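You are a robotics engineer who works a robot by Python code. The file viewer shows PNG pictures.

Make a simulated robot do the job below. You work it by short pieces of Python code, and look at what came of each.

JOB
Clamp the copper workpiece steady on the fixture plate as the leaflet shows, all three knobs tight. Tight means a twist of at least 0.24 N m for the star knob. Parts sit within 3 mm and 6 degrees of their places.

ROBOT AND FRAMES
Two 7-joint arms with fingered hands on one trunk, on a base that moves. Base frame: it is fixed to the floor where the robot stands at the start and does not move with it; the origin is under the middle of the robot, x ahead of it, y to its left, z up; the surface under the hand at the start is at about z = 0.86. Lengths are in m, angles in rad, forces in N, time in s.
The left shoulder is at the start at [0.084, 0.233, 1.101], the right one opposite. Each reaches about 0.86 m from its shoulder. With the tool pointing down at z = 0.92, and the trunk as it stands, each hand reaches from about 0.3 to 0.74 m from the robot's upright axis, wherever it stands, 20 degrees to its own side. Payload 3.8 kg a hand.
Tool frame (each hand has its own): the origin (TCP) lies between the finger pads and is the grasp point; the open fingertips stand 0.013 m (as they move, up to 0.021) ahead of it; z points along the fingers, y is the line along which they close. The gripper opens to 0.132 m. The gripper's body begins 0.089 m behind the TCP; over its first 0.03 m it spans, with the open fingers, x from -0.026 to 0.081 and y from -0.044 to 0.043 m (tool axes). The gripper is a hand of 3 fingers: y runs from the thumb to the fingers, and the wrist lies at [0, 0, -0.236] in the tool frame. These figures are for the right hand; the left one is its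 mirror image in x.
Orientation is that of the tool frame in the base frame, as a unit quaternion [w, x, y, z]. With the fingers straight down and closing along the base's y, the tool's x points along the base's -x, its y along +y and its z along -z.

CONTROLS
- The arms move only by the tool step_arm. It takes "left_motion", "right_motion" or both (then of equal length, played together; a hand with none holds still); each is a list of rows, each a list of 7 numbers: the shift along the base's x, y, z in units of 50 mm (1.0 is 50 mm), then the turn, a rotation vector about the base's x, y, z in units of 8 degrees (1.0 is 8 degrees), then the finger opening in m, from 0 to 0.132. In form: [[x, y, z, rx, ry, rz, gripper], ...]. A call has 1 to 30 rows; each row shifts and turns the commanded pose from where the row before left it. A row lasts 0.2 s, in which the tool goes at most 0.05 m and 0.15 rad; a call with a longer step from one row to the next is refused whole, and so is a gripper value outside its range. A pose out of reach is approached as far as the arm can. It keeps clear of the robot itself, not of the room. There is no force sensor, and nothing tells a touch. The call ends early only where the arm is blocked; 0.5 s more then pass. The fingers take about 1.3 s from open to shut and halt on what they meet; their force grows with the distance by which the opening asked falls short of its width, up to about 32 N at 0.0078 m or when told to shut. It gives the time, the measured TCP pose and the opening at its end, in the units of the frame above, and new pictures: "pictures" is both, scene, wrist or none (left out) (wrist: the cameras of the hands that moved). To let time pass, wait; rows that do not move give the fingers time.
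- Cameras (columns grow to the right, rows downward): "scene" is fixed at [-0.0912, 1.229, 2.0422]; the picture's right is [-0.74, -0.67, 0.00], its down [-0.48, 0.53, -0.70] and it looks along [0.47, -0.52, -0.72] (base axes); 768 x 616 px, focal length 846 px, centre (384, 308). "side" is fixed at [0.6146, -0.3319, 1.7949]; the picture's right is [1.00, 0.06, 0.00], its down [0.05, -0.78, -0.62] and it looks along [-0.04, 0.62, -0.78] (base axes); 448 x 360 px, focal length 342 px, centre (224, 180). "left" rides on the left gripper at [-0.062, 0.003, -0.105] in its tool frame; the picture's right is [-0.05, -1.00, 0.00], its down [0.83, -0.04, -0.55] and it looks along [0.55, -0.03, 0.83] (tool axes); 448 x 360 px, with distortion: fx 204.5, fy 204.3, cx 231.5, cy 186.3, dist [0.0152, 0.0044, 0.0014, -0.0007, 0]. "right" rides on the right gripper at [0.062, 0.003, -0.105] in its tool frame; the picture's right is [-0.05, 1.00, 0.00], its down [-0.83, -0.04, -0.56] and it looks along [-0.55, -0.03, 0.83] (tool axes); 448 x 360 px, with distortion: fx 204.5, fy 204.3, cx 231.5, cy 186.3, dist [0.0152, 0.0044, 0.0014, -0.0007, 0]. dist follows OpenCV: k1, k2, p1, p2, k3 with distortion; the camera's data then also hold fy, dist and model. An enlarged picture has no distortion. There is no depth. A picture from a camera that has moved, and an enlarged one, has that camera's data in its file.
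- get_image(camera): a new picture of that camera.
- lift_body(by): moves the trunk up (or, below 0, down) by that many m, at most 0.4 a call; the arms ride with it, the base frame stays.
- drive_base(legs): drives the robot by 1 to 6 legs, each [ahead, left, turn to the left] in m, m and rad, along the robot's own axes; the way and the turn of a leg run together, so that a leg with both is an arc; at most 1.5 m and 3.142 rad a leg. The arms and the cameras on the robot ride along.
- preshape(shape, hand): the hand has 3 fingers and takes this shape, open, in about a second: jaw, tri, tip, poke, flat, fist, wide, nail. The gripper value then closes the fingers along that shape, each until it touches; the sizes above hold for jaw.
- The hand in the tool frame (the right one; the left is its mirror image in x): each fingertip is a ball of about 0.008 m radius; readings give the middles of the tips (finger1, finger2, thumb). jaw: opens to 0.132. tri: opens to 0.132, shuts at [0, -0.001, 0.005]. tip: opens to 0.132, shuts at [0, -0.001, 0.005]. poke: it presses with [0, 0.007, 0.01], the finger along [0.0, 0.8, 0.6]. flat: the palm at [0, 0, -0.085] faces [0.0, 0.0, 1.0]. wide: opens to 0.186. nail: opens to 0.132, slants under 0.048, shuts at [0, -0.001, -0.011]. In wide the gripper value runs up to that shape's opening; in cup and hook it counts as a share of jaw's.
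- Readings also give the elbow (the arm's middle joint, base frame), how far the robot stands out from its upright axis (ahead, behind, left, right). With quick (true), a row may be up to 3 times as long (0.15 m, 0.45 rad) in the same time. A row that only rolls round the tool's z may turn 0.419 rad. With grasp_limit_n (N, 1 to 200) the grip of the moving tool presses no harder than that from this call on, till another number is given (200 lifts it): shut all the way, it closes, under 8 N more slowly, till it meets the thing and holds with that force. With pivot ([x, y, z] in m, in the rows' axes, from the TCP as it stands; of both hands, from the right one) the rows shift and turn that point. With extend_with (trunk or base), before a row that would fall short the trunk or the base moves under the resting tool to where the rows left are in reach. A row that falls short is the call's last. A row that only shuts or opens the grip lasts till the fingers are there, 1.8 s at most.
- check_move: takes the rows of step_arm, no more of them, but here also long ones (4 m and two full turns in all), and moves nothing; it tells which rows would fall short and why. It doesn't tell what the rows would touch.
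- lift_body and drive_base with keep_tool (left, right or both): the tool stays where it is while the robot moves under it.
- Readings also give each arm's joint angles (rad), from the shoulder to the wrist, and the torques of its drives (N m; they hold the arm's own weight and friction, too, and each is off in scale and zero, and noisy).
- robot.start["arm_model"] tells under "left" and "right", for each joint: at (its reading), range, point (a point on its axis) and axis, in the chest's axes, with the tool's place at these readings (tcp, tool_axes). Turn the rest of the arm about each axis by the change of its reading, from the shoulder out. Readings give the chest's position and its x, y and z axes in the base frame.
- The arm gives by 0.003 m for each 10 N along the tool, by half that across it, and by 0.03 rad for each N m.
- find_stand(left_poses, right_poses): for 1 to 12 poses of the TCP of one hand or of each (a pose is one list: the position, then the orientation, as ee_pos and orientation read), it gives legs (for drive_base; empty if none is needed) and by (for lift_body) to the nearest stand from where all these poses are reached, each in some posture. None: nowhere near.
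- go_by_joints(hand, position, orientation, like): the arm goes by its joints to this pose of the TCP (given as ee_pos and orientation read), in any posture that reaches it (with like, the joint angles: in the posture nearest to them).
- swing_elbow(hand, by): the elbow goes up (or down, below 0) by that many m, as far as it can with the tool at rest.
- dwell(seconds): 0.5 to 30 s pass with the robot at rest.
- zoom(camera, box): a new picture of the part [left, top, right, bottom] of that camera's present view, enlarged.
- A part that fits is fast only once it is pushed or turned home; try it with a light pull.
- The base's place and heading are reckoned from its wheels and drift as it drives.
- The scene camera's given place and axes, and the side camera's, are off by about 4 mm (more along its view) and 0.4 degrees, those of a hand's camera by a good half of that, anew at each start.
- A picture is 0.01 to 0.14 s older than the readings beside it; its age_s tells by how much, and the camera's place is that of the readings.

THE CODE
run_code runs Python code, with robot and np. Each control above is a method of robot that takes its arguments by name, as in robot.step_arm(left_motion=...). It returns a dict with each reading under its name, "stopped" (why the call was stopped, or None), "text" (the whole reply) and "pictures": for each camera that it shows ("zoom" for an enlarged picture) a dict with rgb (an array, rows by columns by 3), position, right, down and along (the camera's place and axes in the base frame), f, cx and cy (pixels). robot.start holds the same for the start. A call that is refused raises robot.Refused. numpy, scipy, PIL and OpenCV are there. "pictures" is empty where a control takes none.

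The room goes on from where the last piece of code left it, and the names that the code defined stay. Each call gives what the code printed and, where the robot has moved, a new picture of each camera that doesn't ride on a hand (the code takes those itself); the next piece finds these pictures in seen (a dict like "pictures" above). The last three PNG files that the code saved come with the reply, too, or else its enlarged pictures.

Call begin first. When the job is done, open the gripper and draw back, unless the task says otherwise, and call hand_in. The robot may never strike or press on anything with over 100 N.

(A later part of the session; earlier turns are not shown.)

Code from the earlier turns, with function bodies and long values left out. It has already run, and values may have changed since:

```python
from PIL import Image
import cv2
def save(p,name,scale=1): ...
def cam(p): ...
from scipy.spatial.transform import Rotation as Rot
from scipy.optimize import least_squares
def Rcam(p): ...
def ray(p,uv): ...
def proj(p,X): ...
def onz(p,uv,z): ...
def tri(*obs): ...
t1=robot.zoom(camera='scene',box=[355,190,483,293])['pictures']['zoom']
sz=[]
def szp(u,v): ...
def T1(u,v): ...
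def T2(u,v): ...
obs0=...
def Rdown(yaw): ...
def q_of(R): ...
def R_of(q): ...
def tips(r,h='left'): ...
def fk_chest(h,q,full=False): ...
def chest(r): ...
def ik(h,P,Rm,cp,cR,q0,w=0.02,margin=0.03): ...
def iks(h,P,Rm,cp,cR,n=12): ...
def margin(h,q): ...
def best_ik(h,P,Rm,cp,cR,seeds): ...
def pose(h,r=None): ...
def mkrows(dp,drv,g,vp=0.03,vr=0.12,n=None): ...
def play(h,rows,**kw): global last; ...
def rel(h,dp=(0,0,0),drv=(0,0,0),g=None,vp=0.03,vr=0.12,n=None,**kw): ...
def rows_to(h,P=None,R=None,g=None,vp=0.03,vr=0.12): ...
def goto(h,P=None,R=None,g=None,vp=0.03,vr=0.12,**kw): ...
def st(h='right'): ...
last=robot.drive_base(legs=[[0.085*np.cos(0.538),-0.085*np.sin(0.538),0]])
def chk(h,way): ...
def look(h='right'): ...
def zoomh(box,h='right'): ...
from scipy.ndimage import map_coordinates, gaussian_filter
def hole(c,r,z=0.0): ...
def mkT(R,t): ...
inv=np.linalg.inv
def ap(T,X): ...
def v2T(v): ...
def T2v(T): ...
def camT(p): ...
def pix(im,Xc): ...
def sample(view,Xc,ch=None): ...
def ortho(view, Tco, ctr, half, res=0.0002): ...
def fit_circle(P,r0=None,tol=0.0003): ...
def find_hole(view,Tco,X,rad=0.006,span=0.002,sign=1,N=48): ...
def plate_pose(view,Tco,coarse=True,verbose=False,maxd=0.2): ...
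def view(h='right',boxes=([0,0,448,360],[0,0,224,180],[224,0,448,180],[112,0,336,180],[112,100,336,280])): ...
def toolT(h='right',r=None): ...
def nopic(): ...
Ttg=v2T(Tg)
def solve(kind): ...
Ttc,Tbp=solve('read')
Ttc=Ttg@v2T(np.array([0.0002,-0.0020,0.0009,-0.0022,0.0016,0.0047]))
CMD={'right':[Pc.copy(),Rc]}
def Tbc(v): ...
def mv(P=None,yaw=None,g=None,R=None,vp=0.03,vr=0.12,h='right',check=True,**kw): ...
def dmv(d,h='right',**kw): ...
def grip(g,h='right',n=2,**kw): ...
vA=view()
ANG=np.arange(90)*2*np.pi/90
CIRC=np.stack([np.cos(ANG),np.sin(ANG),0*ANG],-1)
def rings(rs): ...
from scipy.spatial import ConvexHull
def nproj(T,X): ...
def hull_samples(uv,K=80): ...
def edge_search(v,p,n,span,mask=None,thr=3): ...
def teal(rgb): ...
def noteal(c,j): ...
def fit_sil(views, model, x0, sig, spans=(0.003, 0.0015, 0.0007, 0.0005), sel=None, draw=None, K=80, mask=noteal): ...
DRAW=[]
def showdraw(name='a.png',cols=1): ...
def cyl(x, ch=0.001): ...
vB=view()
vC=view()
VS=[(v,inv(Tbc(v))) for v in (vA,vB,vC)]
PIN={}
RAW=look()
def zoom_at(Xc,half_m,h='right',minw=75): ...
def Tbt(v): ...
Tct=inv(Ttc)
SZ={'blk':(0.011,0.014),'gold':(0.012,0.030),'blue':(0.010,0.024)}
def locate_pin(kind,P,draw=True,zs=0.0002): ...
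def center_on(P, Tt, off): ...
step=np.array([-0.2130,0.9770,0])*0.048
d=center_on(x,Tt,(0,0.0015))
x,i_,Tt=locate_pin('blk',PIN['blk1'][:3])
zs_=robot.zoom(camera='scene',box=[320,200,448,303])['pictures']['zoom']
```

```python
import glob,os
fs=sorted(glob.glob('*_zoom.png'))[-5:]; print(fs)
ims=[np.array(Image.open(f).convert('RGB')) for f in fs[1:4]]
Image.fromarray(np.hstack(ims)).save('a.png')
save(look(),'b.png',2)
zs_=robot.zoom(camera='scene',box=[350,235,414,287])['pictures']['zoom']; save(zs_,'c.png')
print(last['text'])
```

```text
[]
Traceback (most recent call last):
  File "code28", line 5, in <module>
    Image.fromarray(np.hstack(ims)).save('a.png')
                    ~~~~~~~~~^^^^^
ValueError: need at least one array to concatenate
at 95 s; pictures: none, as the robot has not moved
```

```python
print(os.getcwd(),os.listdir('.')[:20])
save(look(),'b.png',2)
zs_=robot.zoom(camera='scene',box=[350,235,414,287])['pictures']['zoom']; save(zs_,'c.png')
print(last['text'])
```

```text
/workdir/runs/start0 ['now.json', '.link', '.new', 'a.png', '.mark', 'c.png', '.shown', 'printed.txt', 'pics', 'b.png']
clock: 94.7
left_ee_pos: [0.0279, 0.8996, 1.0503]
left_orientation: [0.002, -0.263, 0.965, 0.0]
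left_gripper_width: 0.1316
left_shape: jaw
left_fingertips: [[-0.0121, 0.0749, 0.0045], [0.0125, 0.0734, 0.0055], [0.0002, -0.0755, 0.0047]]
left_joint angles: [1.89, 2.429, -1.232, 1.876, -1.161, 1.813, -1.609]
left_joint torques: [0.64, 1.55, 5.74, -1.91, 0.0, -0.12, -0.02]
left_elbow: [-0.1986, 0.7251, 1.2032]
right_ee_pos: [0.7386, 0.3173, 0.9002]
right_orientation: [0.004, 0.628, 0.778, 0.001]
right_gripper_width: 0.0168
right_shape: jaw
right_fingertips: [[0.0119, 0.0187, 0.0062], [-0.0123, 0.0138, 0.0041], [0.0002, -0.0145, 0.0029]]
right_joint angles: [2.011, 1.286, -1.552, 1.485, 1.794, -1.45, 0.935]
right_joint torques: [13.92, 2.6, 6.51, -0.59, 0.14, -0.04, -0.09]
right_elbow: [0.5865, 0.059, 1.1634]
right joints allow a turn about the tool's z of: [2.094, -3.84]
trunk travel left (down, up): [-0.388, 0.094]
robot x, y, heading: [0.0871, 0.2863, 0.529]
stands out: [0.637, 0.28, 0.642, 0.525]
chest position: [0.1191, 0.3054, 1.0909]
chest axes: [[0.7811, 0.4605, -0.4218], [-0.5079, 0.8614, 0.0], [0.3633, 0.2142, 0.9067]]
at 95 s; pictures: b.png, c.png
```

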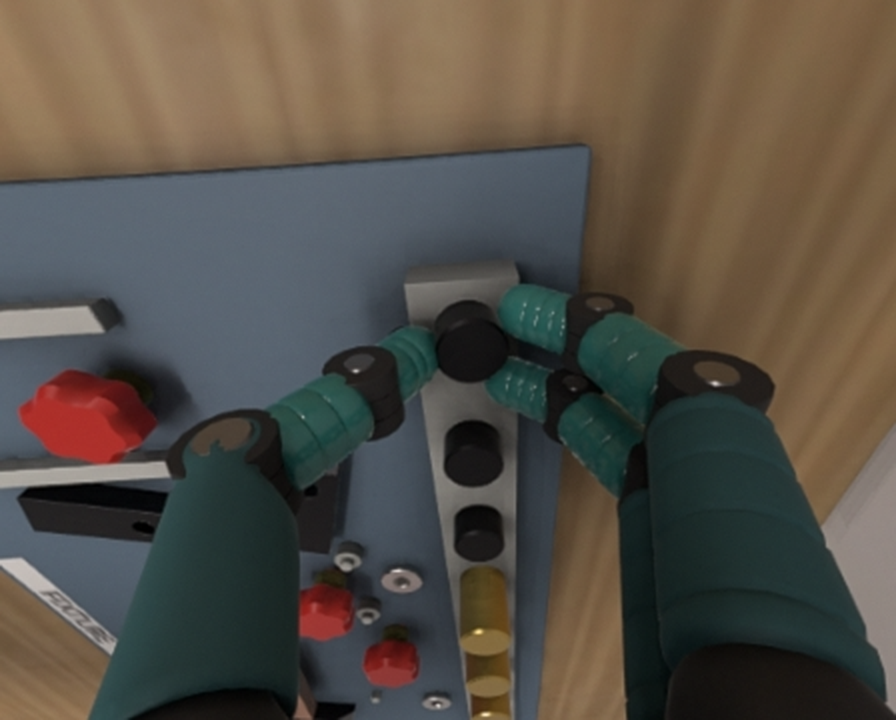

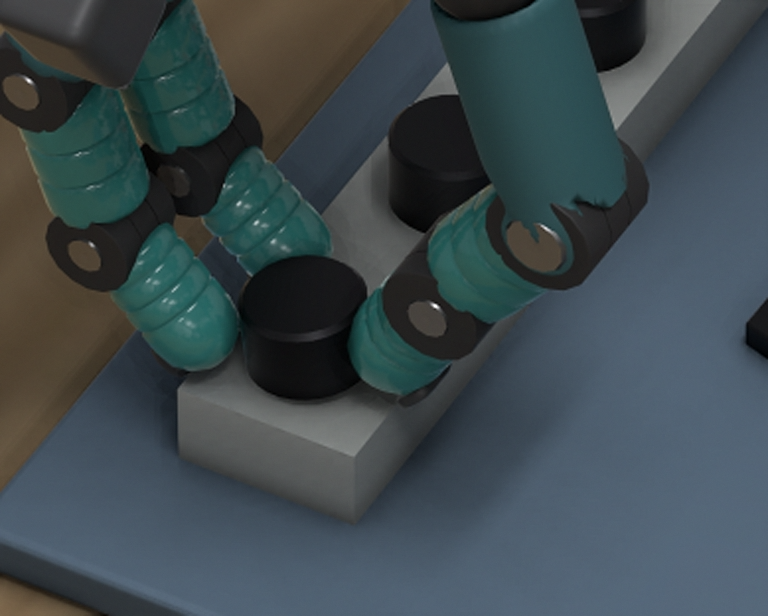

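```python
fs=sorted(os.listdir('pics'))[-12:]; print(fs)
zf=[f for f in fs if 'zoom' in f]
ims=[np.array(Image.open('pics/'+f).convert('RGB')) for f in zf]
ims=[i for i in ims if i.shape[0]==360][-3:]
Image.fromarray(np.hstack(ims)).save('a.png')
```

```text
['243_zoom.json', '243_zoom.png', '244_zoom.json', '244_zoom.png', '245_scene.json', '245_scene.png', '245_side.json', '245_side.png', '246_right.json', '246_right.png', '247_zoom.json', '247_zoom.png']
Traceback (most recent call last):
  File "code30", line 4, in <module>
    ims=[np.array(Image.open('pics/'+f).convert('RGB')) for f in zf]
                  ~~~~~~~~~~^^^^^^^^^^^
PIL.UnidentifiedImageError: cannot identify image file 'pics/243_zoom.json'
at 95 s; pictures: none, as the robot has not moved
```

```python
zf=[f for f in sorted(os.listdir('pics')) if f.endswith('zoom.png')][-8:]; print(zf)
ims=[np.array(Image.open('pics/'+f).convert('RGB')) for f in zf]
ims=[i for i in ims if i.shape[0]==360][-3:]
Image.fromarray(np.hstack(ims)).save('a.png')
```

```text
['225_zoom.png', '226_zoom.png', '233_zoom.png', '235_zoom.png', '240_zoom.png', '243_zoom.png', '244_zoom.png', '247_zoom.png']
Traceback (most recent call last):
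  File "code31", line 5, in <module>
    Image.fromarray(np.hstack(ims)).save('a.png')
                    ~~~~~~~~~^^^^^
ValueError: need at least one array to concatenate
at 95 s; pictures: none, as the robot has not moved
```

```python
ims=[np.array(Image.open('pics/'+f).convert('RGB').resize((448,360))) for f in ('235_zoom.png','240_zoom.png','243_zoom.png')]
Image.fromarray(np.hstack(ims)).save('a.png')
```

```text
at 95 s; pictures: a.png
```

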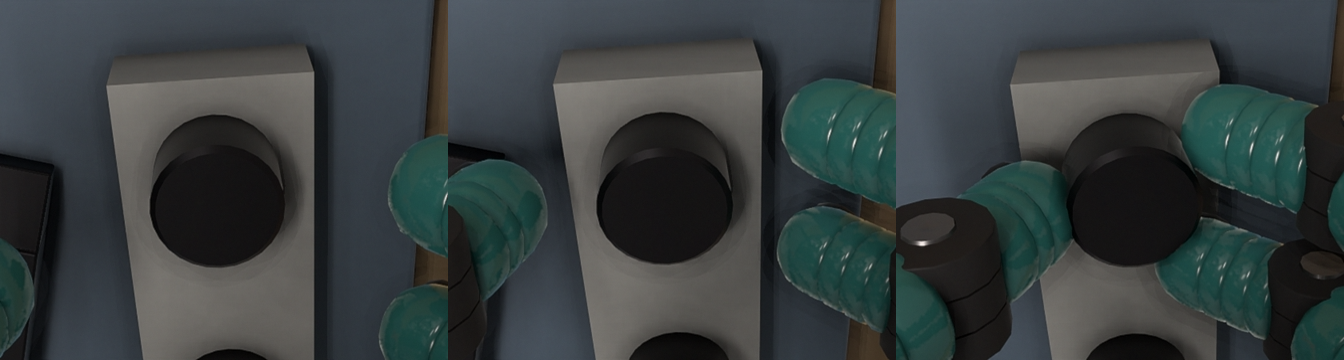

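```python
def ltest(g,n=1,**kw):
    r=robot.step_arm(left_motion=[[0,0,0.002*(-1)**i,0,0,0,g] for i in range(n)],**kw)
    print(g,kw,'t %.1f'%r['clock'],r['left_gripper_width'],tips(r)[:,1:].ravel()); return r
ltest(0.04,8); ltest(0.04,2)
ltest(0.0,1,grasp_limit_n=8); ltest(0.0,1); ltest(0.0,1)
ltest(0.04,1); ltest(0.04,1); ltest(0.04,1)
ltest(0.0,1,grasp_limit_n=2); ltest(0.0,1); ltest(0.0,1);ltest(0.0,1)
ltest(0.04,1); ltest(0.04,1,grasp_limit_n=200); ltest(0.04,1)
ltest(0.03,1); ltest(0.03,1); ltest(0.022,1); last=ltest(0.022,1); st(); print(tips(last,'right'))
nopic()
```

```text
0.04 {} t 98.3 0.0393 [ 0.0275  0.0047  0.0275  0.0047 -0.0295  0.0046]
0.04 {} t 98.8 0.0393 [ 0.0275  0.0047  0.0275  0.0047 -0.0295  0.0046]
0.0 {'grasp_limit_n': 8} t 100.9 0.0 [ 0.0039  0.0038  0.0038  0.0036 -0.0035  0.0026]
0.0 {} t 101.6 0.0 [ 0.0039  0.0048  0.0038  0.0036 -0.0029  0.0033]
0.0 {} t 102.0 0.0 [ 0.0039  0.0048  0.0038  0.0036 -0.0029  0.0033]
0.04 {} t 103.0 0.0397 [ 0.0281  0.0062  0.0283  0.0059 -0.0294  0.0036]
0.04 {} t 103.6 0.0401 [ 0.0281  0.0062  0.0283  0.0059 -0.0294  0.0036]
0.04 {} t 104.1 0.0401 [ 0.0281  0.0062  0.0283  0.0059 -0.0294  0.0036]
0.0 {'grasp_limit_n': 2} t 106.2 0.0 [ 0.0022  0.0052  0.0044  0.0055 -0.007   0.0028]
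0.0 {} t 106.5 0.0 [ 0.0022  0.0052  0.0044  0.0055 -0.007   0.0028]
0.0 {} t 107.0 0.0 [ 0.0022  0.0052  0.0044  0.0055 -0.007   0.0028]
0.0 {} t 107.3 0.0 [ 0.0022  0.0052  0.0044  0.0055 -0.007   0.0028]
0.04 {} t 108.3 0.0396 [ 0.0285  0.0058  0.0281  0.0057 -0.0282  0.0033]
0.04 {'grasp_limit_n': 200} t 108.6 0.0396 [ 0.0285  0.0058  0.0281  0.0057 -0.0282  0.0033]
0.04 {} t 108.9 0.0396 [ 0.0285  0.0058  0.0281  0.0057 -0.0282  0.0033]
0.03 {} t 109.8 0.0277 [ 0.0224  0.0047  0.0222  0.0049 -0.021   0.0024]
0.03 {} t 110.2 0.0311 [ 0.0224  0.0047  0.0229  0.0048 -0.0242  0.0034]
0.022 {} t 111.3 0.0201 [ 0.0172  0.0042  0.0154  0.0054 -0.0155  0.0039]
0.022 {} t 111.6 0.0222 [ 0.0189  0.0056  0.0185  0.0047 -0.0207  0.0042]
right [0.7388 0.3173 0.9001] yaw -77.8 zaxis [ 0.0075 -0.0035 -1.    ] w 0.0169 q [ 2.01  1.29 -1.55  1.48  1.79 -1.45  0.94] elbow [0.589, 0.0578, 1.1663]
[[ 0.0119  0.0187  0.0062]
 [-0.0123  0.0138  0.0041]
 [ 0.0002 -0.0145  0.0029]]
at 112 s; pictures: scene, side, a.png
```

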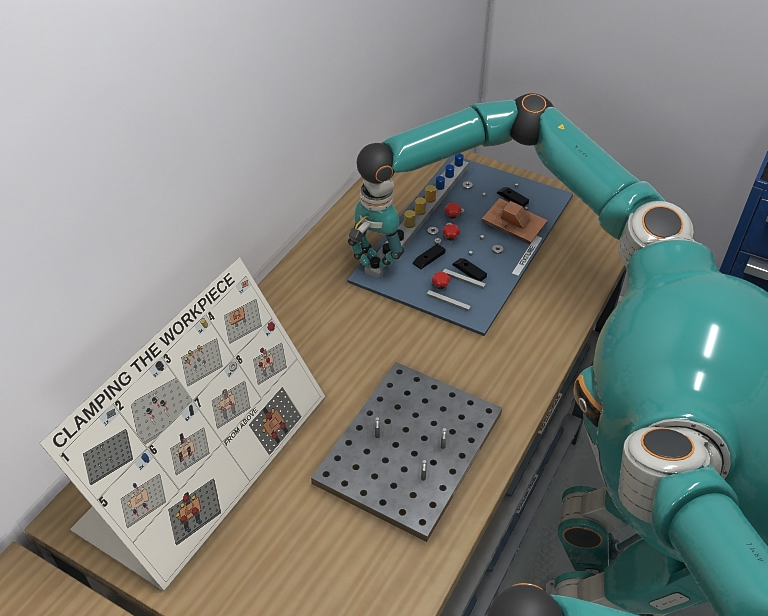

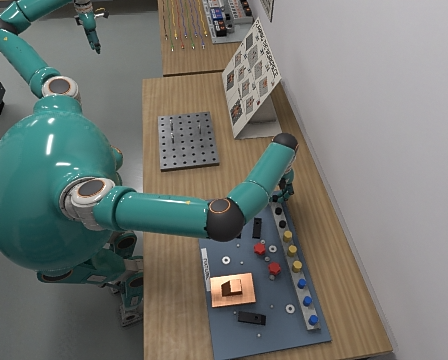

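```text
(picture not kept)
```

```python
def zs(camera,box): return robot.zoom(camera=camera,box=[int(b) for b in box])['pictures']['zoom']
vS=[zs('scene',b) for b in ([300,350,520,527],[305,430,433,533],[385,440,513,543],[345,355,473,458],[385,370,513,473])]
TcpS,iS=plate_pose(vS,inv(camT(vS[0]))@Tbp,verbose=True)
vD=[zs('side',b) for b in ([150,105,232,171],)]
TcpD,iD=plate_pose(vD,inv(camT(vD[0]))@Tbp,verbose=True)
print(T2v(inv(camT(vS[0]))@Tbp@inv(TcpS)), T2v(inv(camT(vD[0]))@Tbp@inv(TcpD)))
# joint fit with the pins measured by the hand camera
FIX={}
for nm,vv,ii,k in (('scene',vS,iS,0),('side',vD,iD,1)):
    T0=inv(camT(vv[0])); Xs=ap(Tbp,ii['Xs'])
    ex=[]
    for n in ('blk2','blk3','gold1'):
        p_,uv=obs0[n][k]; ex.append((PIN[n][:3],np.array([(uv[0]-p_['cx'])/p_['f'],(uv[1]-p_['cy'])/p_['f']])))
    def res(v):
        T_=v2T(v)@T0
        return np.r_[((nproj(T_,Xs)-ii['obs'])*1e4).ravel(),np.concatenate([(nproj(T_,X[None])[0]-o)*3e3 for X,o in ex]),v[:3]/0.01,v[3:]/0.02]
    s=least_squares(res,np.zeros(6),x_scale=1e-3); FIX[nm]=v2T(s.x)@T0
    print(nm,s.x,s.fun[:-12].std(),s.fun[-12:-6])
def fzoom(camera,P,half):
    f0,cx,cy,W_,H_={'scene':(846.2,384,308,768,616),'side':(342,224,180,448,360)}[camera]
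    c=ap(FIX[camera],P); u,v=c[:2]/c[2]*f0+[cx,cy]; hh=half/c[2]*f0; hw=hh*W_/H_
    return [zs(camera,[max(0,u-hw),max(0,v-hh),min(W_,u+hw),min(H_,v+hh)])]
def overlay(v,T,sets,name=None,gamma=0.7,scale=1):
    im=(255*(v[0]['rgb']/255)**gamma).astype(np.uint8); im=cv2.resize(im,None,fx=scale,fy=scale,interpolation=cv2.INTER_CUBIC)
    for X in sets:
        for q in (pix(v[0],ap(T,X))+0.5)*scale-0.5: cv2.circle(im,(int(round(q[0])),int(round(q[1]))),1,(255,255,0),-1)
    if name: Image.fromarray(im).save(name)
    return im
def ball(T,c,r=0.008):
    R=T[:3,:3]; return c+CIRC[::3]@R*r
v=fzoom('scene',[0.739,0.319,0.9],0.04)
overlay(v,FIX['scene'],[ball(FIX['scene'],ap(toolT(),t)) for t in tips(last,'right')]+[cyl([0.739,0.319,0.899,0.011,0.014])[0][::3]],'a.png')
```

```text
holes 45 rms mrad 0.005 r 0.00591
holes 42 rms mrad 0.02 r 0.00578
[-0.0013 -0.0012 -0.0042 -0.0058  0.0046  0.0017] [-0.0011 -0.003  -0.0008 -0.0003 -0.0001 -0.0002]
scene [ 0.0007  0.0024  0.0044  0.0066 -0.0042 -0.0016] 0.19085500749429937 [-2.6541  1.6162 -1.9871  1.5279 -1.1113  0.348 ]
side [0.0007 0.0039 0.0016 0.001  0.0003 0.0005] 0.3151981005278611 [ 3.4786 -0.8668  1.9216 -0.1394 -0.1606 -0.1514]
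at 112 s; pictures: a.png
```

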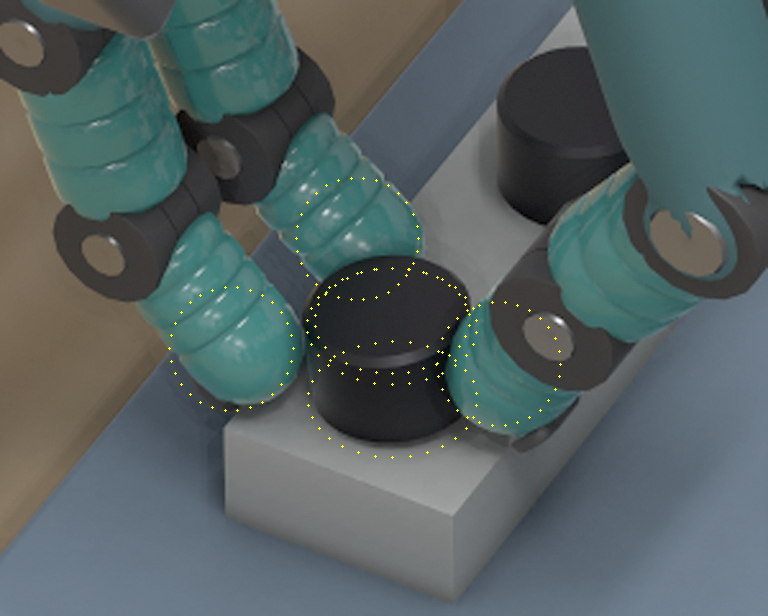

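```python
for n in ('blk1','blk2','blk3'):
    x,i_=fit_sil([([t1],FIX['scene']),([sz[1]],FIX['side'])],cyl,PIN[n],[0.01,0.01,0.01,0.0003,0.0003],spans=(0.004,0.003,0.002,0.001),draw=(n=='blk1')); print(n,x,i_,x[:3]-PIN[n][:3])
    x,i_=fit_sil([([t1],TcpS@inv(Tbp)),([sz[1]],TcpD@inv(Tbp))],cyl,PIN[n],[0.01,0.01,0.01,0.0003,0.0003],spans=(0.004,0.003,0.002,0.001)); print('  plate only',x,i_,x[:3]-PIN[n][:3])
x,i_=fit_sil([([t1],FIX['scene'])],cyl,PIN['blk1'],[0.01,0.01,0.0001,0.0003,0.0003],spans=(0.004,0.003,0.002,0.001)); print('before',x,i_)
x,i_=fit_sil([(v,FIX['scene'])],cyl,PIN['blk1'],[0.01,0.01,0.0001,0.0003,0.0003],spans=(0.004,0.003,0.002,0.001),draw=True); print('now',x,i_)
showdraw(cols=2)
```

```text
blk1 [0.7377 0.3188 0.9007 0.0108 0.0139] (143, 151, 0.116) [-0.0016 -0.0011  0.0017]
  plate only [0.7375 0.3186 0.9009 0.0108 0.0139] (148, 153, 0.071) [-0.0018 -0.0013  0.0019]
blk2 [0.7483 0.272  0.9007 0.0108 0.014 ] (145, 153, 0.115) [-0.0012 -0.001   0.0017]
  plate only [0.7481 0.2718 0.9009 0.0108 0.0139] (148, 153, 0.058) [-0.0014 -0.0012  0.0019]
blk3 [0.759  0.2252 0.9007 0.0108 0.0139] (145, 153, 0.122) [-0.0009 -0.0006  0.0017]
  plate only [0.7588 0.225  0.9009 0.0108 0.0138] (147, 150, 0.063) [-0.0011 -0.0008  0.0019]
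before [0.7388 0.3174 0.899  0.0109 0.0139] (78, 78, 0.06)
now [0.7411 0.317  0.899  0.0106 0.0146] (36, 44, 0.093)
at 112 s; pictures: a.png
```

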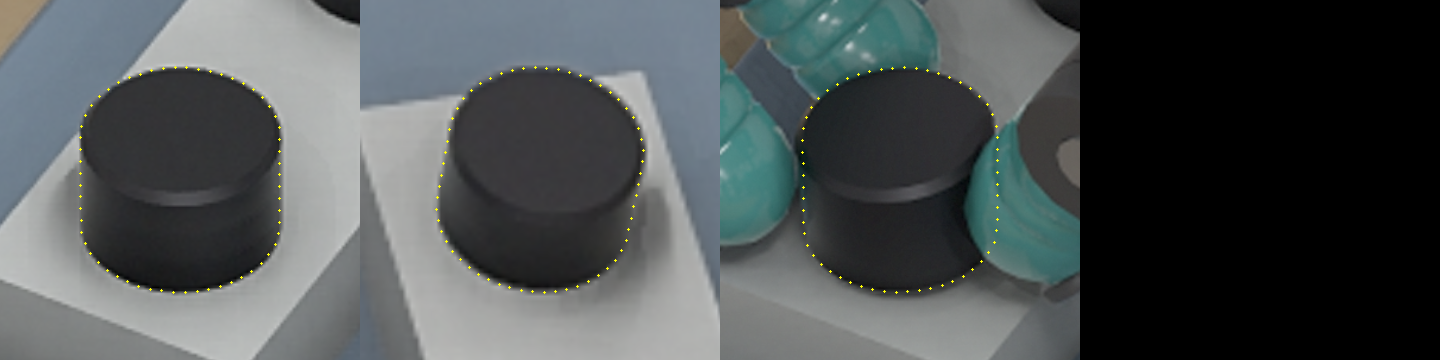

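```python
FIX['scene']=TcpS@inv(Tbp); FIX['side']=TcpD@inv(Tbp)
t1b=zs('scene',[355,190,483,293])
a=t1['rgb'].mean(2); b=t1b['rgb'].mean(2); b=b*np.median(a)/np.median(b)
im=np.stack([a,b,b],-1); Image.fromarray((255*np.clip(im/255,0,1)**0.6).astype(np.uint8)).resize((1152,924)).save('a.png')
```

```text
at 112 s; pictures: a.png
```

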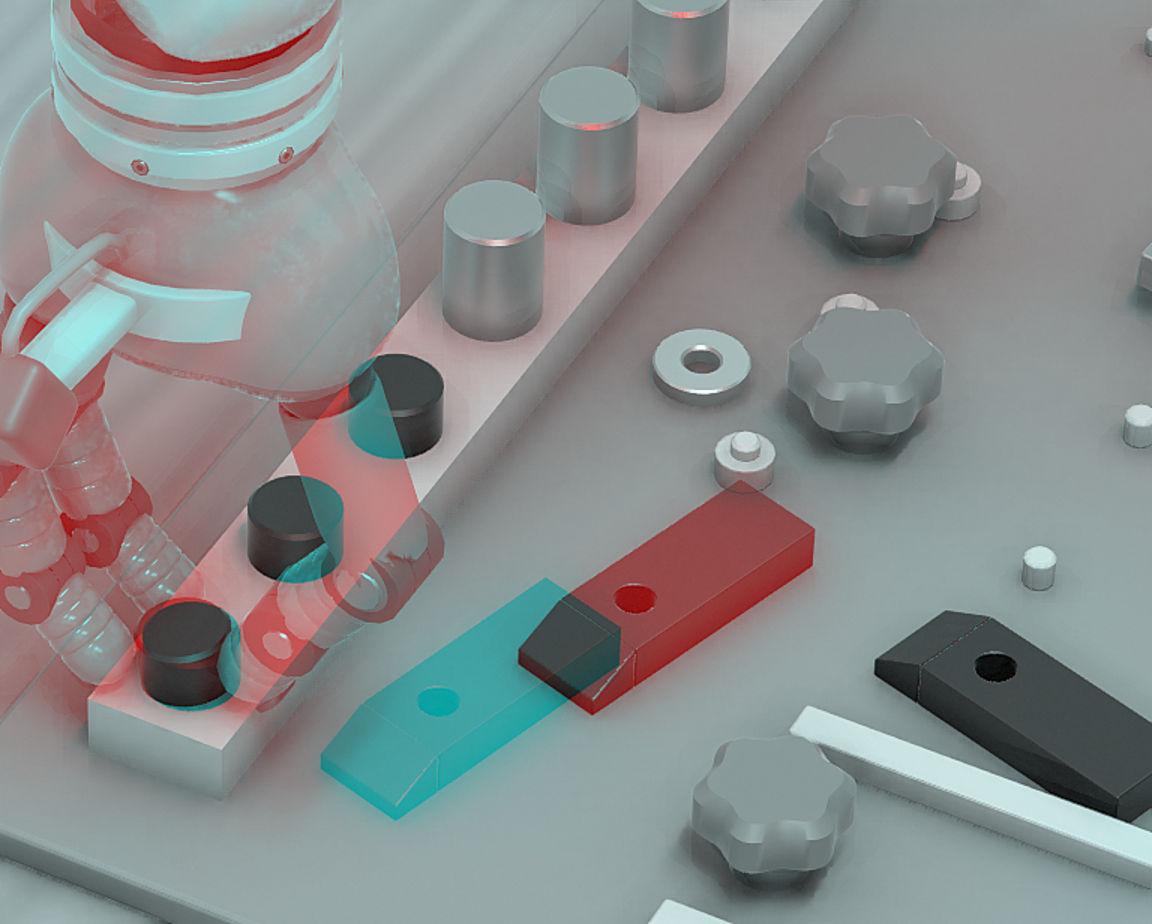

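```python
grip(0.03,n=3); dmv([0,0,0.0025]); 
PIN['blk1'][2]=0.9005
x,i_,Tt=locate_pin('blk',PIN['blk1'][:3],zs=0.002); d=center_on(x,Tt,(0,0.0015)); print(x,i_,d, 'in tool',ap(inv(Tt),x[:3]))
if np.hypot(*d[:2])>0.0005: dmv([d[0],d[1],0])
grip(0.0,grasp_limit_n=8); st(); print(tips(last,'right'))
v=fzoom('scene',[0.739,0.319,0.9],0.04)
overlay(v,FIX['scene'],[ball(FIX['scene'],ap(toolT(),t)) for t in tips(last,'right')]+[cyl([0.7375,0.3186,0.9009,0.011,0.014])[0][::3]],'b.png')
x,i_,Tt=locate_pin('blk',PIN['blk1'][:3]); print(x,i_,'in tool',ap(inv(Tt),x[:3]))
showdraw(cols=2)
```

```text
[0.7389 0.3184 0.9003 0.0111 0.0138] (74, 75, 0.049) [ 0.0002  0.001  -0.0029] in tool [0.001  0.0019 0.0029]
right [0.7368 0.3192 0.9028] yaw -77.8 zaxis [ 0.0075 -0.0035 -1.    ] w 0.014 q [ 2.08  1.29 -1.63  1.48  1.83 -1.43  0.93] elbow [0.5856, 0.063, 1.1754]
[[ 0.0121  0.0156  0.0054]
 [-0.0122  0.0142  0.0062]
 [ 0.0004 -0.0177  0.004 ]]
[0.7386 0.3204 0.9005 0.011  0.0134] (42, 42, 0.039) in tool [0.0007 0.0015 0.0013]
at 116 s; pictures: scene, side, b.png, a.png
```

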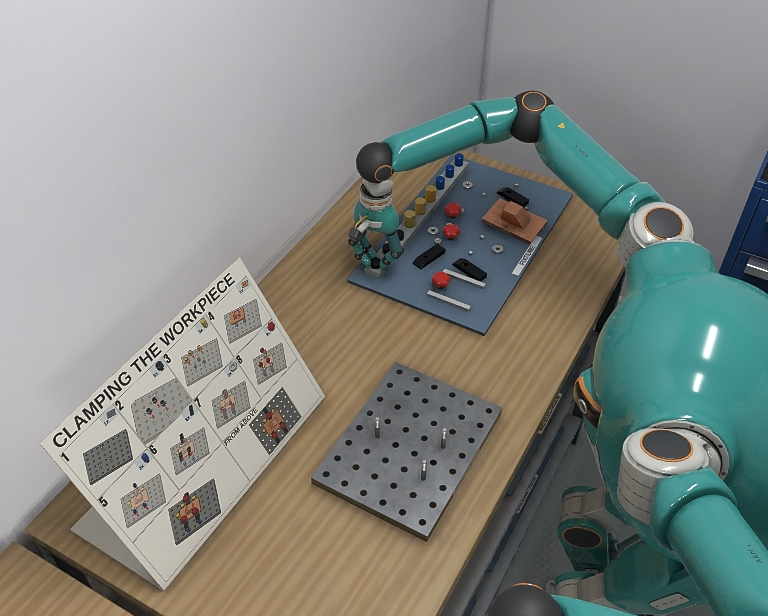

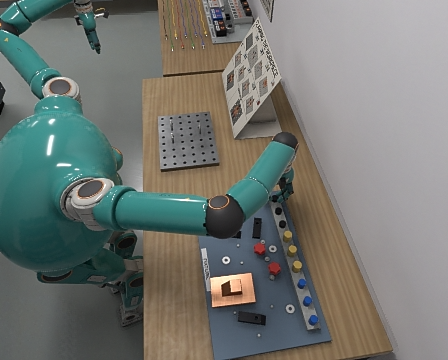

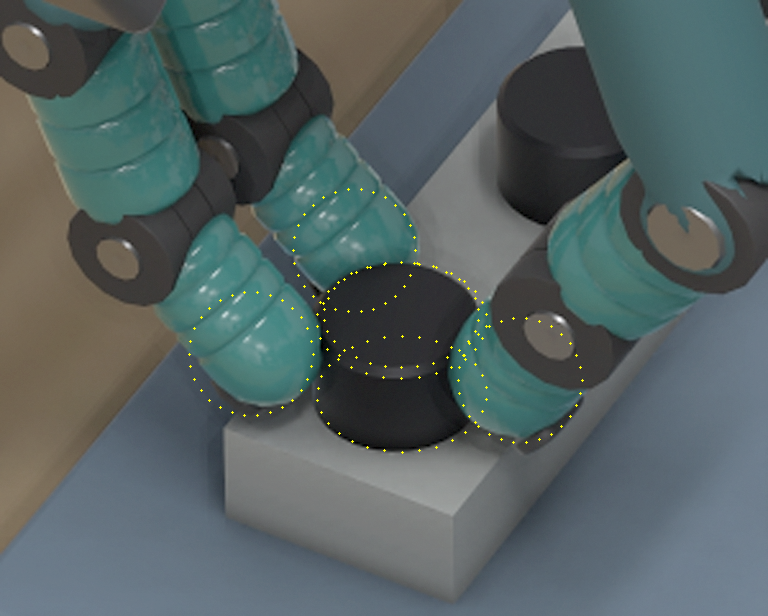

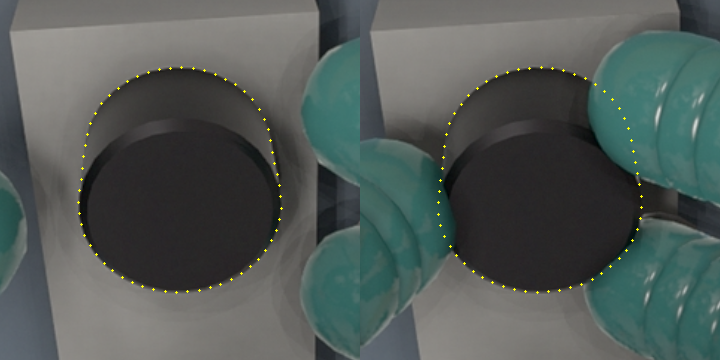

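```python
dmv([0,0,0.03],vp=0.004); st(); print(tips(last,'right'))
P=pose('right')[0]
v=fzoom('scene',P-[0,0,0.015],0.045); save(v[0],'b.png')
v2=fzoom('side',P-[0,0,0.015],0.06); save(v2[0],'c.png',1.5)
vh=zoom_at(ap(Tct,[0,0,0.01]),0.03); save(vh[0],'a.png',1.5)
```

```text
right [0.7368 0.3167 0.9328] yaw -77.7 zaxis [ 0.0075 -0.0035 -1.    ] w 0.0153 q [ 2.12  1.3  -1.6   1.47  1.85 -1.5   0.92] elbow [0.5802, 0.0598, 1.1819]
[[ 0.0121  0.0156  0.0054]
 [-0.0115  0.0133  0.0051]
 [ 0.0001 -0.0162  0.0028]]
at 118 s; pictures: scene, side, b.png, c.png, a.png
```

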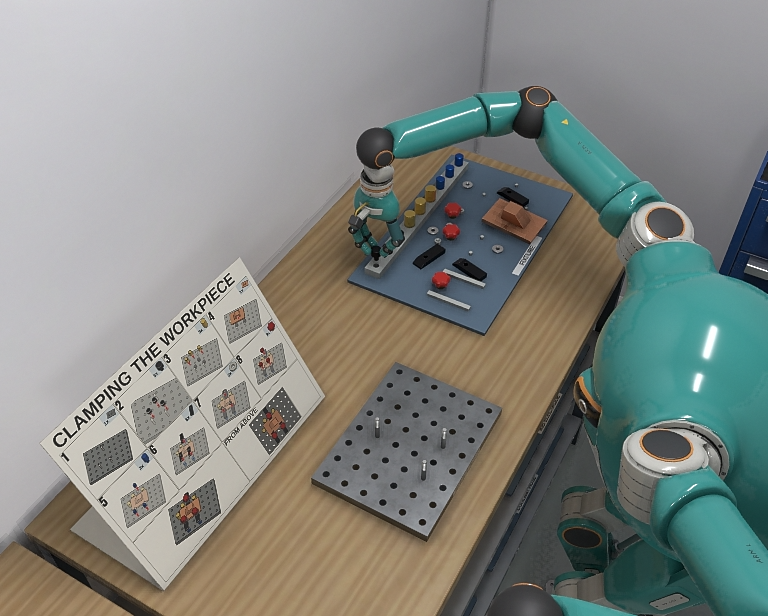

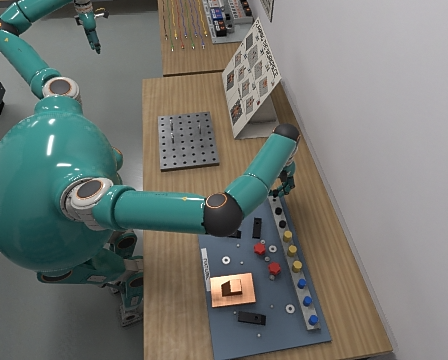

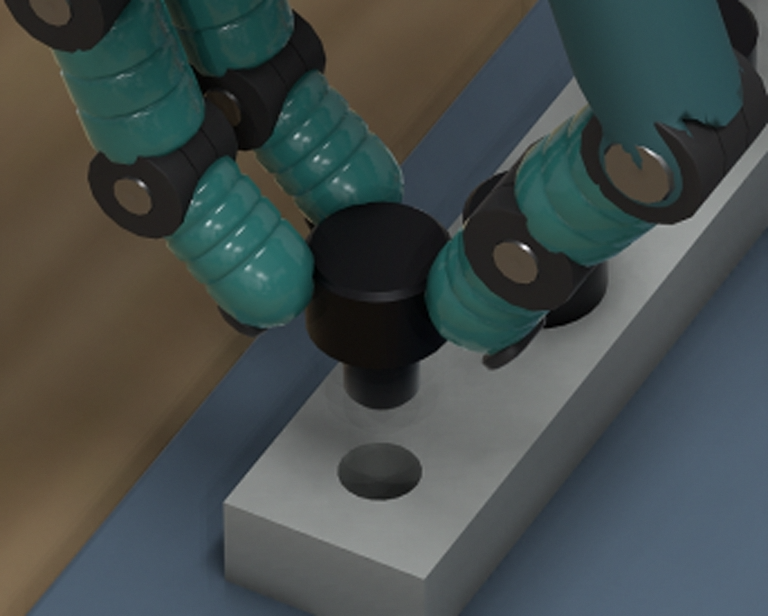

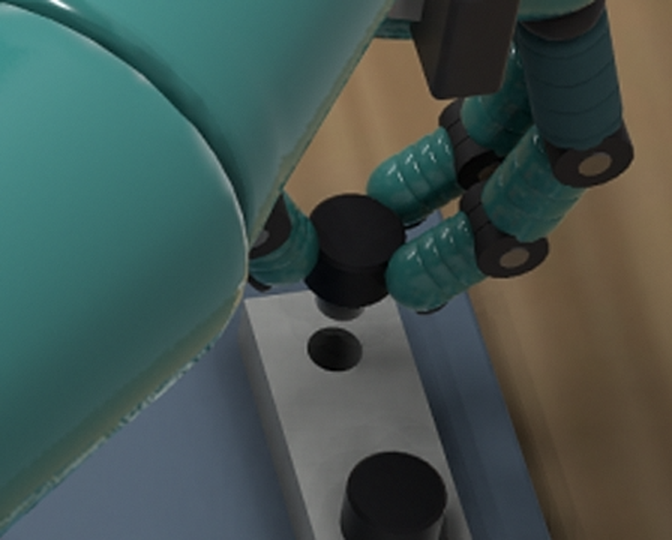

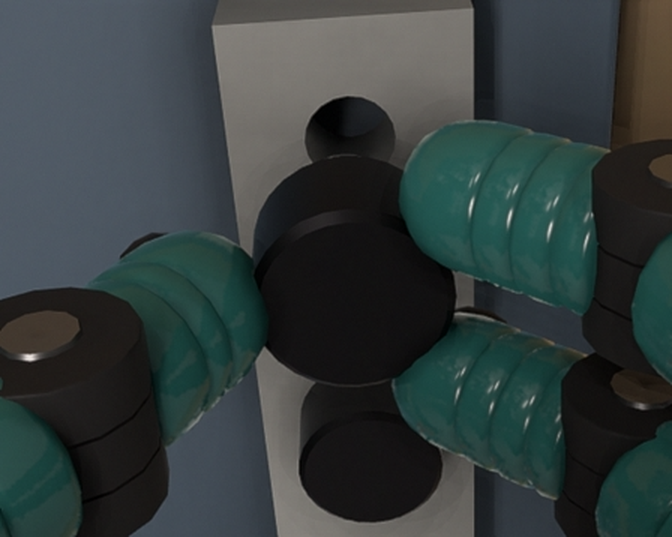

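```python
def inside_other(Ms,T,mi,p,marg):
    ok=np.ones(len(p),bool)
    for j,X in enumerate(Ms):
        if j==mi: continue
        eq=ConvexHull(nproj(T,X)).equations; ok&=(p@eq[:,:2].T+eq[:,2]).max(1)>marg
    return ok
def fit_parts(views,model,x0,sig,spans=(0.003,0.002,0.001,0.0006),draw=True,mask=noteal,occl=None):
    x=np.array(x0,float); x00=x.copy()
    for k,sp in enumerate(spans):
        Ms=model(x)
        def sel(vi,mi,p,n):
            T=views[vi][1]; d=ap(T,Ms[mi])[:,2].mean()
            ok=inside_other(Ms,T,mi,p,max(sp*0.6,0.0006)/d)
            if occl is not None: ok&=inside_other([Ms[mi]]+occl,T,0,p,0.0005/d)
            return ok
        x,i_=fit_sil(views,model,x,sig,spans=(sp,),sel=sel,draw=draw and k==len(spans)-1,mask=mask)
    return x,i_
SH=[0.0055,0.012]
def pin_model(kind,free=False):
    r,h=SZ[kind]
    def m(x): # x: head-bottom centre, tilt about x,y
        rs,hs=(x[5],x[6]) if free else SH
        R=Rot.from_rotvec([x[3],x[4],0]).as_matrix()
        return [rings([(h,r-0.001),(h-0.001,r),(0,r)])@R.T+x[:3],rings([(0,rs),(-hs,rs)])@R.T+x[:3]]
    return m
def plate_now(verbose=False):
    v=view(boxes=([0,0,448,360],[0,0,224,180],[224,0,448,180],[112,0,336,180]))
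    Tc,i_=plate_pose(v,inv(Tbc(v))@Tbp,verbose=verbose)
    return Tc,i_
def pin_in_plate(kind,Tcp,tool_pt,free=False,cams=('scene',),tilt0=(0,0)):
    Tpt=inv(Tcp)@Tct; X=ap(Tpt,tool_pt)
    vh=zoom_at(ap(Tct,np.array(tool_pt)-[0,0,SZ[kind][1]/2]),0.026)
    vs=[(vh,Tcp)]+[(fzoom(c,ap(Tbp,X),0.04 if c=='scene' else 0.06),FIX[c]@Tbp) for c in cams]
    x,i_=fit_parts(vs,pin_model(kind,free),list(X)+list(tilt0)+(SH if free else []),[0.005]*3+[0.1]*2+([0.002,0.003] if free else []))
    return x,i_,Tpt
dmv([0,0,0.05]); H=ap(Tbp,hole(4,3)); mv([H[0],H[1],0.985],12.3); mv([H[0],H[1],0.925]); st()
Tcp,i_=plate_now(True)
x,i_,Tpt=pin_in_plate('blk',Tcp,[0.0007,0.0015,0.0155],free=True); print(x,i_,'in tool',ap(inv(Tpt),x[:3]),'target',hole(4,3))
showdraw(); save(look(),'b.png',2)
```

```text
right [0.4268 0.6133 0.9236] yaw 12.4 zaxis [-0.0002  0.002  -1.    ] w 0.0153 q [ 2.24  0.43 -1.43  1.42  1.82 -1.5   0.2 ] elbow [0.5228, 0.3308, 1.176]
holes 22 rms mrad 0.166 r 0.00589
[-0.0377  0.0034  0.0297 -0.0225 -0.0171  0.0031  0.0202] (56, 59, 0.076) in tool [0.0004 0.0013 0.0157] target [-0.035  0.     0.   ]
at 124 s; pictures: scene, side, a.png, b.png
```

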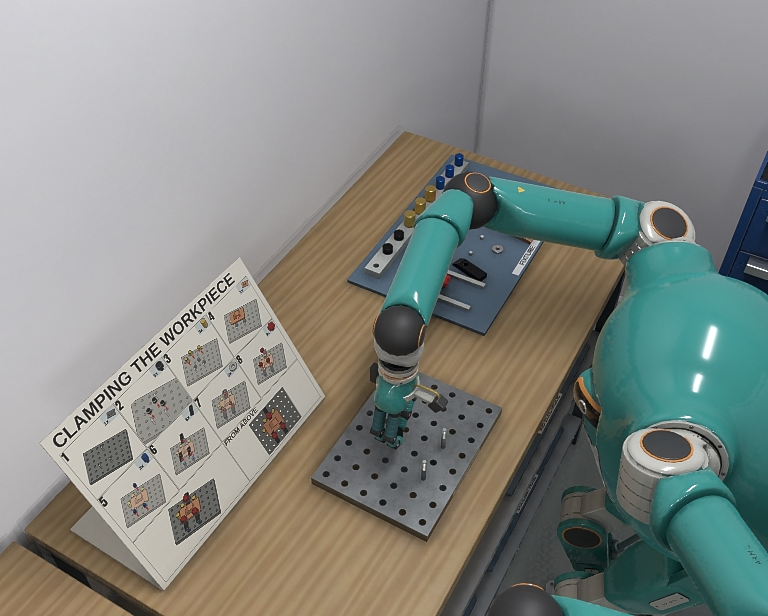

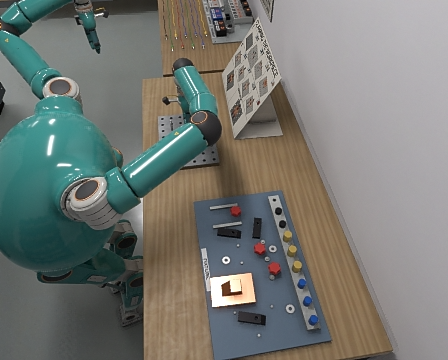

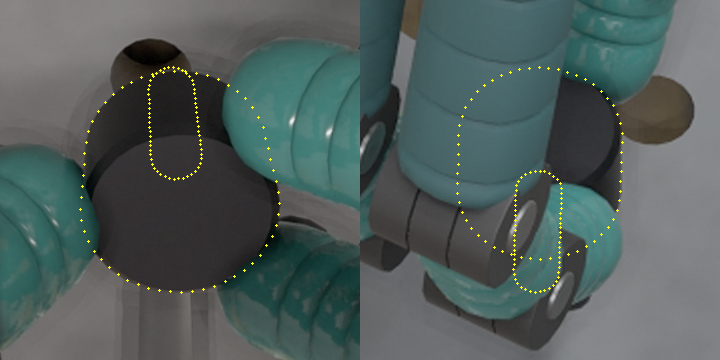

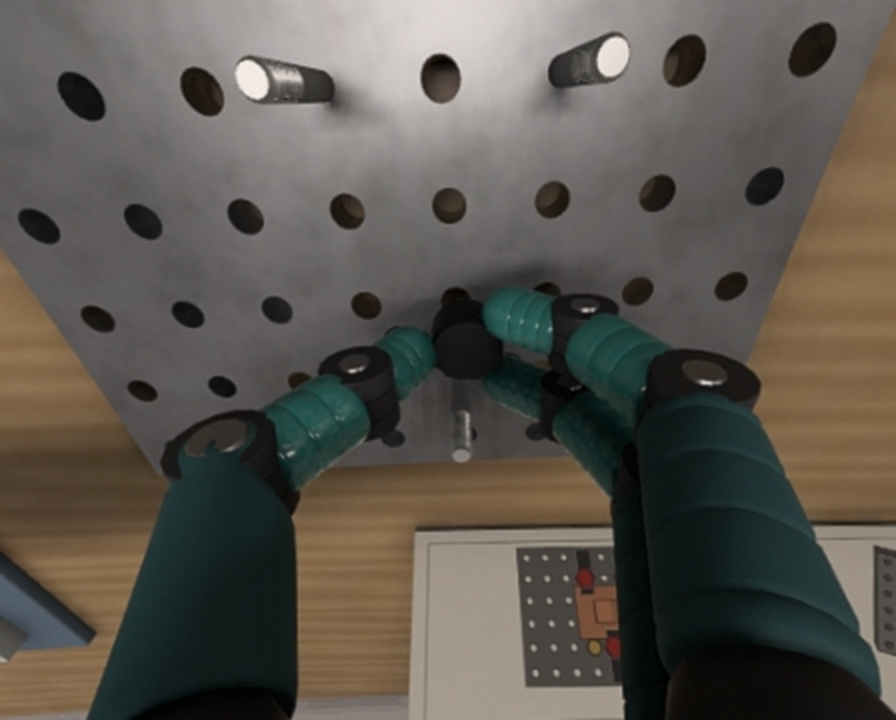

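```python
def tool_in_plate(verbose=False):
    Tcp,i_=plate_now(verbose); return inv(Tcp)@Tct
FLIP=mkT(np.diag([-1.,1,-1]),[0,0,0])   # 'up' frame in the tool: x ahead (away from camera), y = tool y, z up
def grab_views(tool_pt,half=0.04,cams=('scene',)):
    Tpt=tool_in_plate(); X=ap(Tbp@Tpt,tool_pt)
    return [(fzoom(c,X,half if c=='scene' else 1.5*half),FIX[c]@Tbp@Tpt@FLIP) for c in cams]
mv([H[0],H[1],0.975]); mv(yaw=-60); vs=grab_views([0,0,0.015]); mv(yaw=30); mv(yaw=120); vs+=grab_views([0,0,0.015]); st()
vh=zoom_at(ap(Tct,[0,0,0.01]),0.026)
for sub in (vs,vs[:1],vs[1:]):
    x,i_=fit_parts([(vh,Tct@FLIP)]+sub,pin_model('blk',True),[-0.0004,0.0013,-0.0157,0,0]+SH,[0.005]*3+[0.1]*2+[0.001,0.002],draw=len(sub)==2); print(x,i_)
showdraw()
```

```text
right [0.4276 0.6115 0.9738] yaw 120.1 zaxis [-0.0017  0.001  -1.    ] w 0.0149 q [ 2.22  0.42 -1.24  1.37  1.77 -1.68 -1.68] elbow [0.5206, 0.3287, 1.1729]
[-0.0009  0.0014 -0.0153 -0.003   0.0167  0.0056  0.0121] (117, 128, 0.104)
[-0.0009  0.0015 -0.0138  0.0045 -0.1244  0.0059  0.0153] (76, 87, 0.109)
[-0.0007  0.0014 -0.0153  0.0111 -0.0099  0.0057  0.0114] (77, 78, 0.086)
at 133 s; pictures: scene, side, a.png
```

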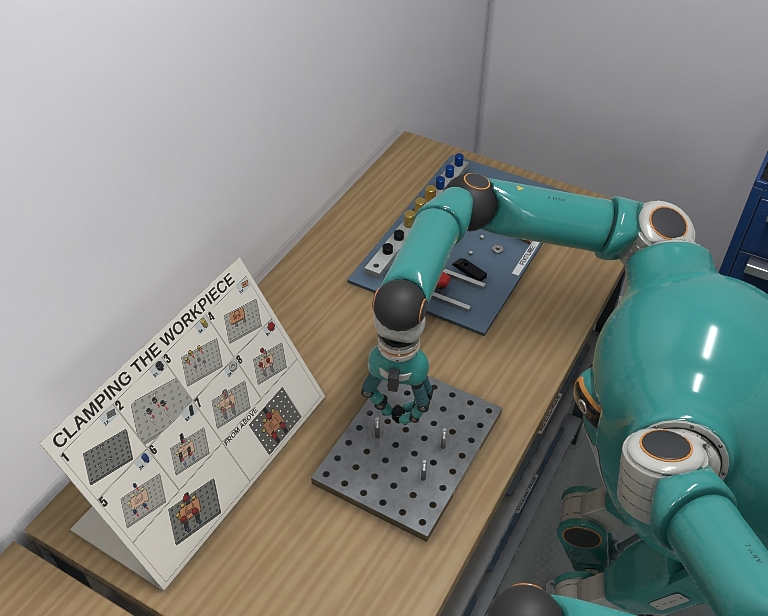

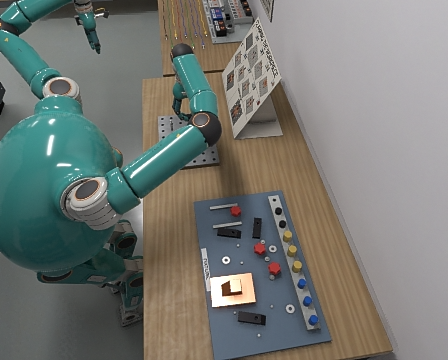

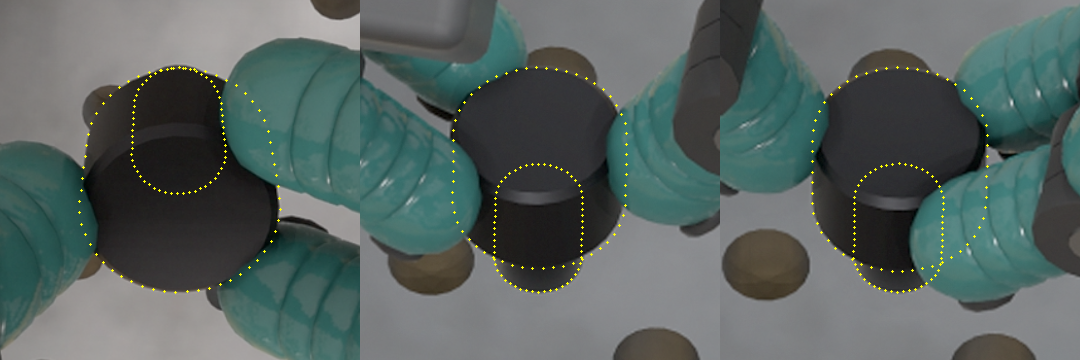

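```python
SH=[0.0056,0.012]
def part_T(x): return FLIP@mkT(Rot.from_rotvec([x[3],x[4],0]).as_matrix(),x[:3])   # tool<-part
def part_now(Ttp):
    Tpt=tool_in_plate(); return Tpt@Ttp,Tpt
def servo(Ttp,pt,target,tol=0.0002,n=6,level=True,yaw=None,verbose=True,ztol=0.0006):
    # bring point pt of the part to target (plate frame)
    for k in range(n):
        Tp,Tpt=part_now(Ttp); X=ap(Tp,pt); e=np.array(target)-X
        zax=Tp[:3,2]; rv=np.cross(zax,[0,0,1]) if level else np.zeros(3)
        if yaw is not None:
            dy=(yaw-np.arctan2(Tp[1,0],Tp[0,0])+np.pi)%(2*np.pi)-np.pi; rv=rv+[0,0,dy]
        if verbose: print('  err mm',(e*1000).round(2),'rot',rv.round(3))
        if np.hypot(*e[:2])<tol and abs(e[2])<ztol and np.linalg.norm(rv)<0.012: return e
        if np.linalg.norm(rv)<0.012: rv=rv*0
        dR=Rot.from_rotvec(rv); arm=X-Tpt[:3,3]; d=e-(dR.apply(arm)-arm)
        if abs(e[2])<ztol/2: d[2]-=e[2]
        if k==n-1: return e
        Rb=Tbp[:3,:3]; mv(CMD['right'][0]+Rb@d,R=Rot.from_rotvec(Rb@rv)*CMD['right'][1],vp=0.01)
    return e
x,i_=fit_parts([(vh,Tct@FLIP)]+vs,pin_model('blk'),[-0.0004,0.0013,-0.0157,0,0],[0.005]*3+[0.1]*2,draw=False); print(x,i_)
Ttp=part_T(x)
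mv(yaw=60); mv(yaw=12.3); mv([H[0],H[1],0.92])
servo(Ttp,[0,0,-SH[1]],hole(4,3,0.008),tol=0.0005); servo(Ttp,[0,0,-SH[1]],hole(4,3,0.002))
vh=zoom_at(ap(Tct,[0,0,0.015]),0.03); overlay(vh,Tct@Ttp,[X[::3] for X in pin_model('blk')(np.zeros(5))],'a.png',scale=1.5); st()
```

```text
[-0.0009  0.0014 -0.0153 -0.0047  0.0197] (115, 130, 0.103)
  err mm [ 2.96 -1.57 -6.01] rot [ 0.005 -0.016  0.   ]
  err mm [-0.52 -0.48  0.03] rot [-0.002 -0.002  0.   ]
  err mm [ 0.33 -0.03  0.19] rot [-0.002 -0.002  0.   ]
  err mm [ 0.33 -0.03 -5.81] rot [-0.002 -0.002  0.   ]
  err mm [0.32 0.49 0.43] rot [-0.002 -0.003  0.   ]
  err mm [-0.78  0.25 -0.32] rot [-0.002 -0.003  0.   ]
  err mm [-0.63  0.15 -0.43] rot [-0.002 -0.003  0.   ]
  err mm [ 0.87 -0.34  0.69] rot [-0.003 -0.003  0.   ]
  err mm [-0.12 -0.68  0.05] rot [-0.002 -0.003  0.   ]
right [0.4308 0.612  0.9088] yaw 12.6 zaxis [ 0.017   0.0099 -0.9998] w 0.0139 q [ 2.22  0.43 -1.44  1.44  1.78 -1.48  0.22] elbow [0.5259, 0.3289, 1.165]
at 142 s; pictures: scene, side, a.png
```

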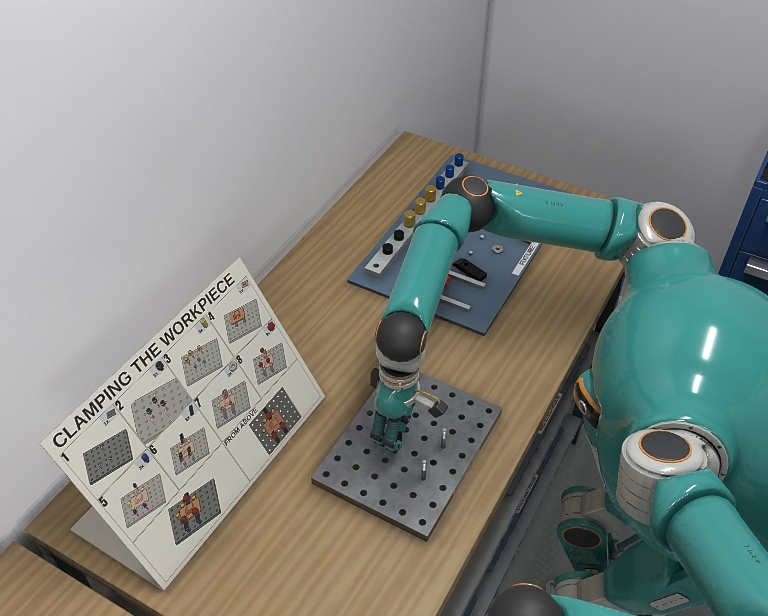

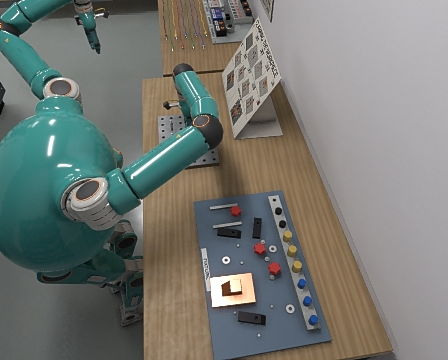

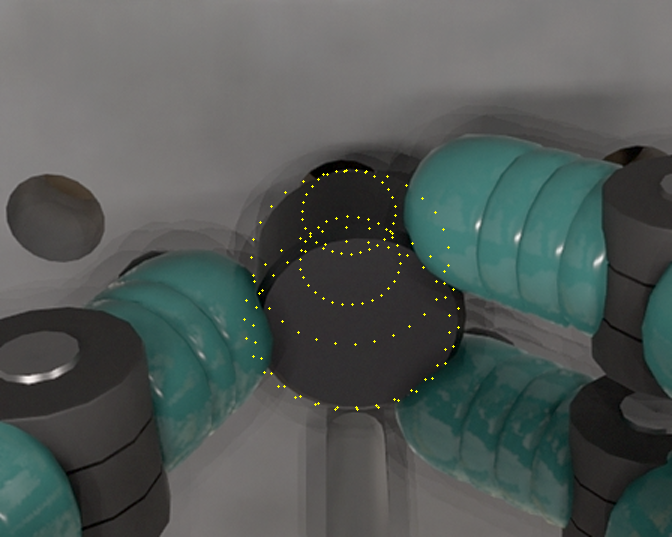

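```python
def refit_pin(kind,x,draw=False):
    vh=zoom_at(ap(Tct@FLIP,x[:3]+[0,0,SZ[kind][1]/2]),0.026)
    m=pin_model(kind)
    xn,i_=fit_sil([(vh,Tct@FLIP)],lambda x:m(x)[:1],x,[0.001,0.002,0.0002,0.05,0.02],spans=(0.0015,0.001,0.0006),draw=draw)
    return xn,i_
x2,i_=refit_pin('blk',x,True); print(x2,i_,tips(last,'right')); showdraw()
```

```text
[-0.0011  0.0021 -0.0153 -0.0006  0.0224] (35, 38, 0.097) [[ 0.0125  0.0151  0.0053]
 [-0.0115  0.0133  0.0051]
 [-0.001  -0.0158  0.0038]]
at 142 s; pictures: a.png
```

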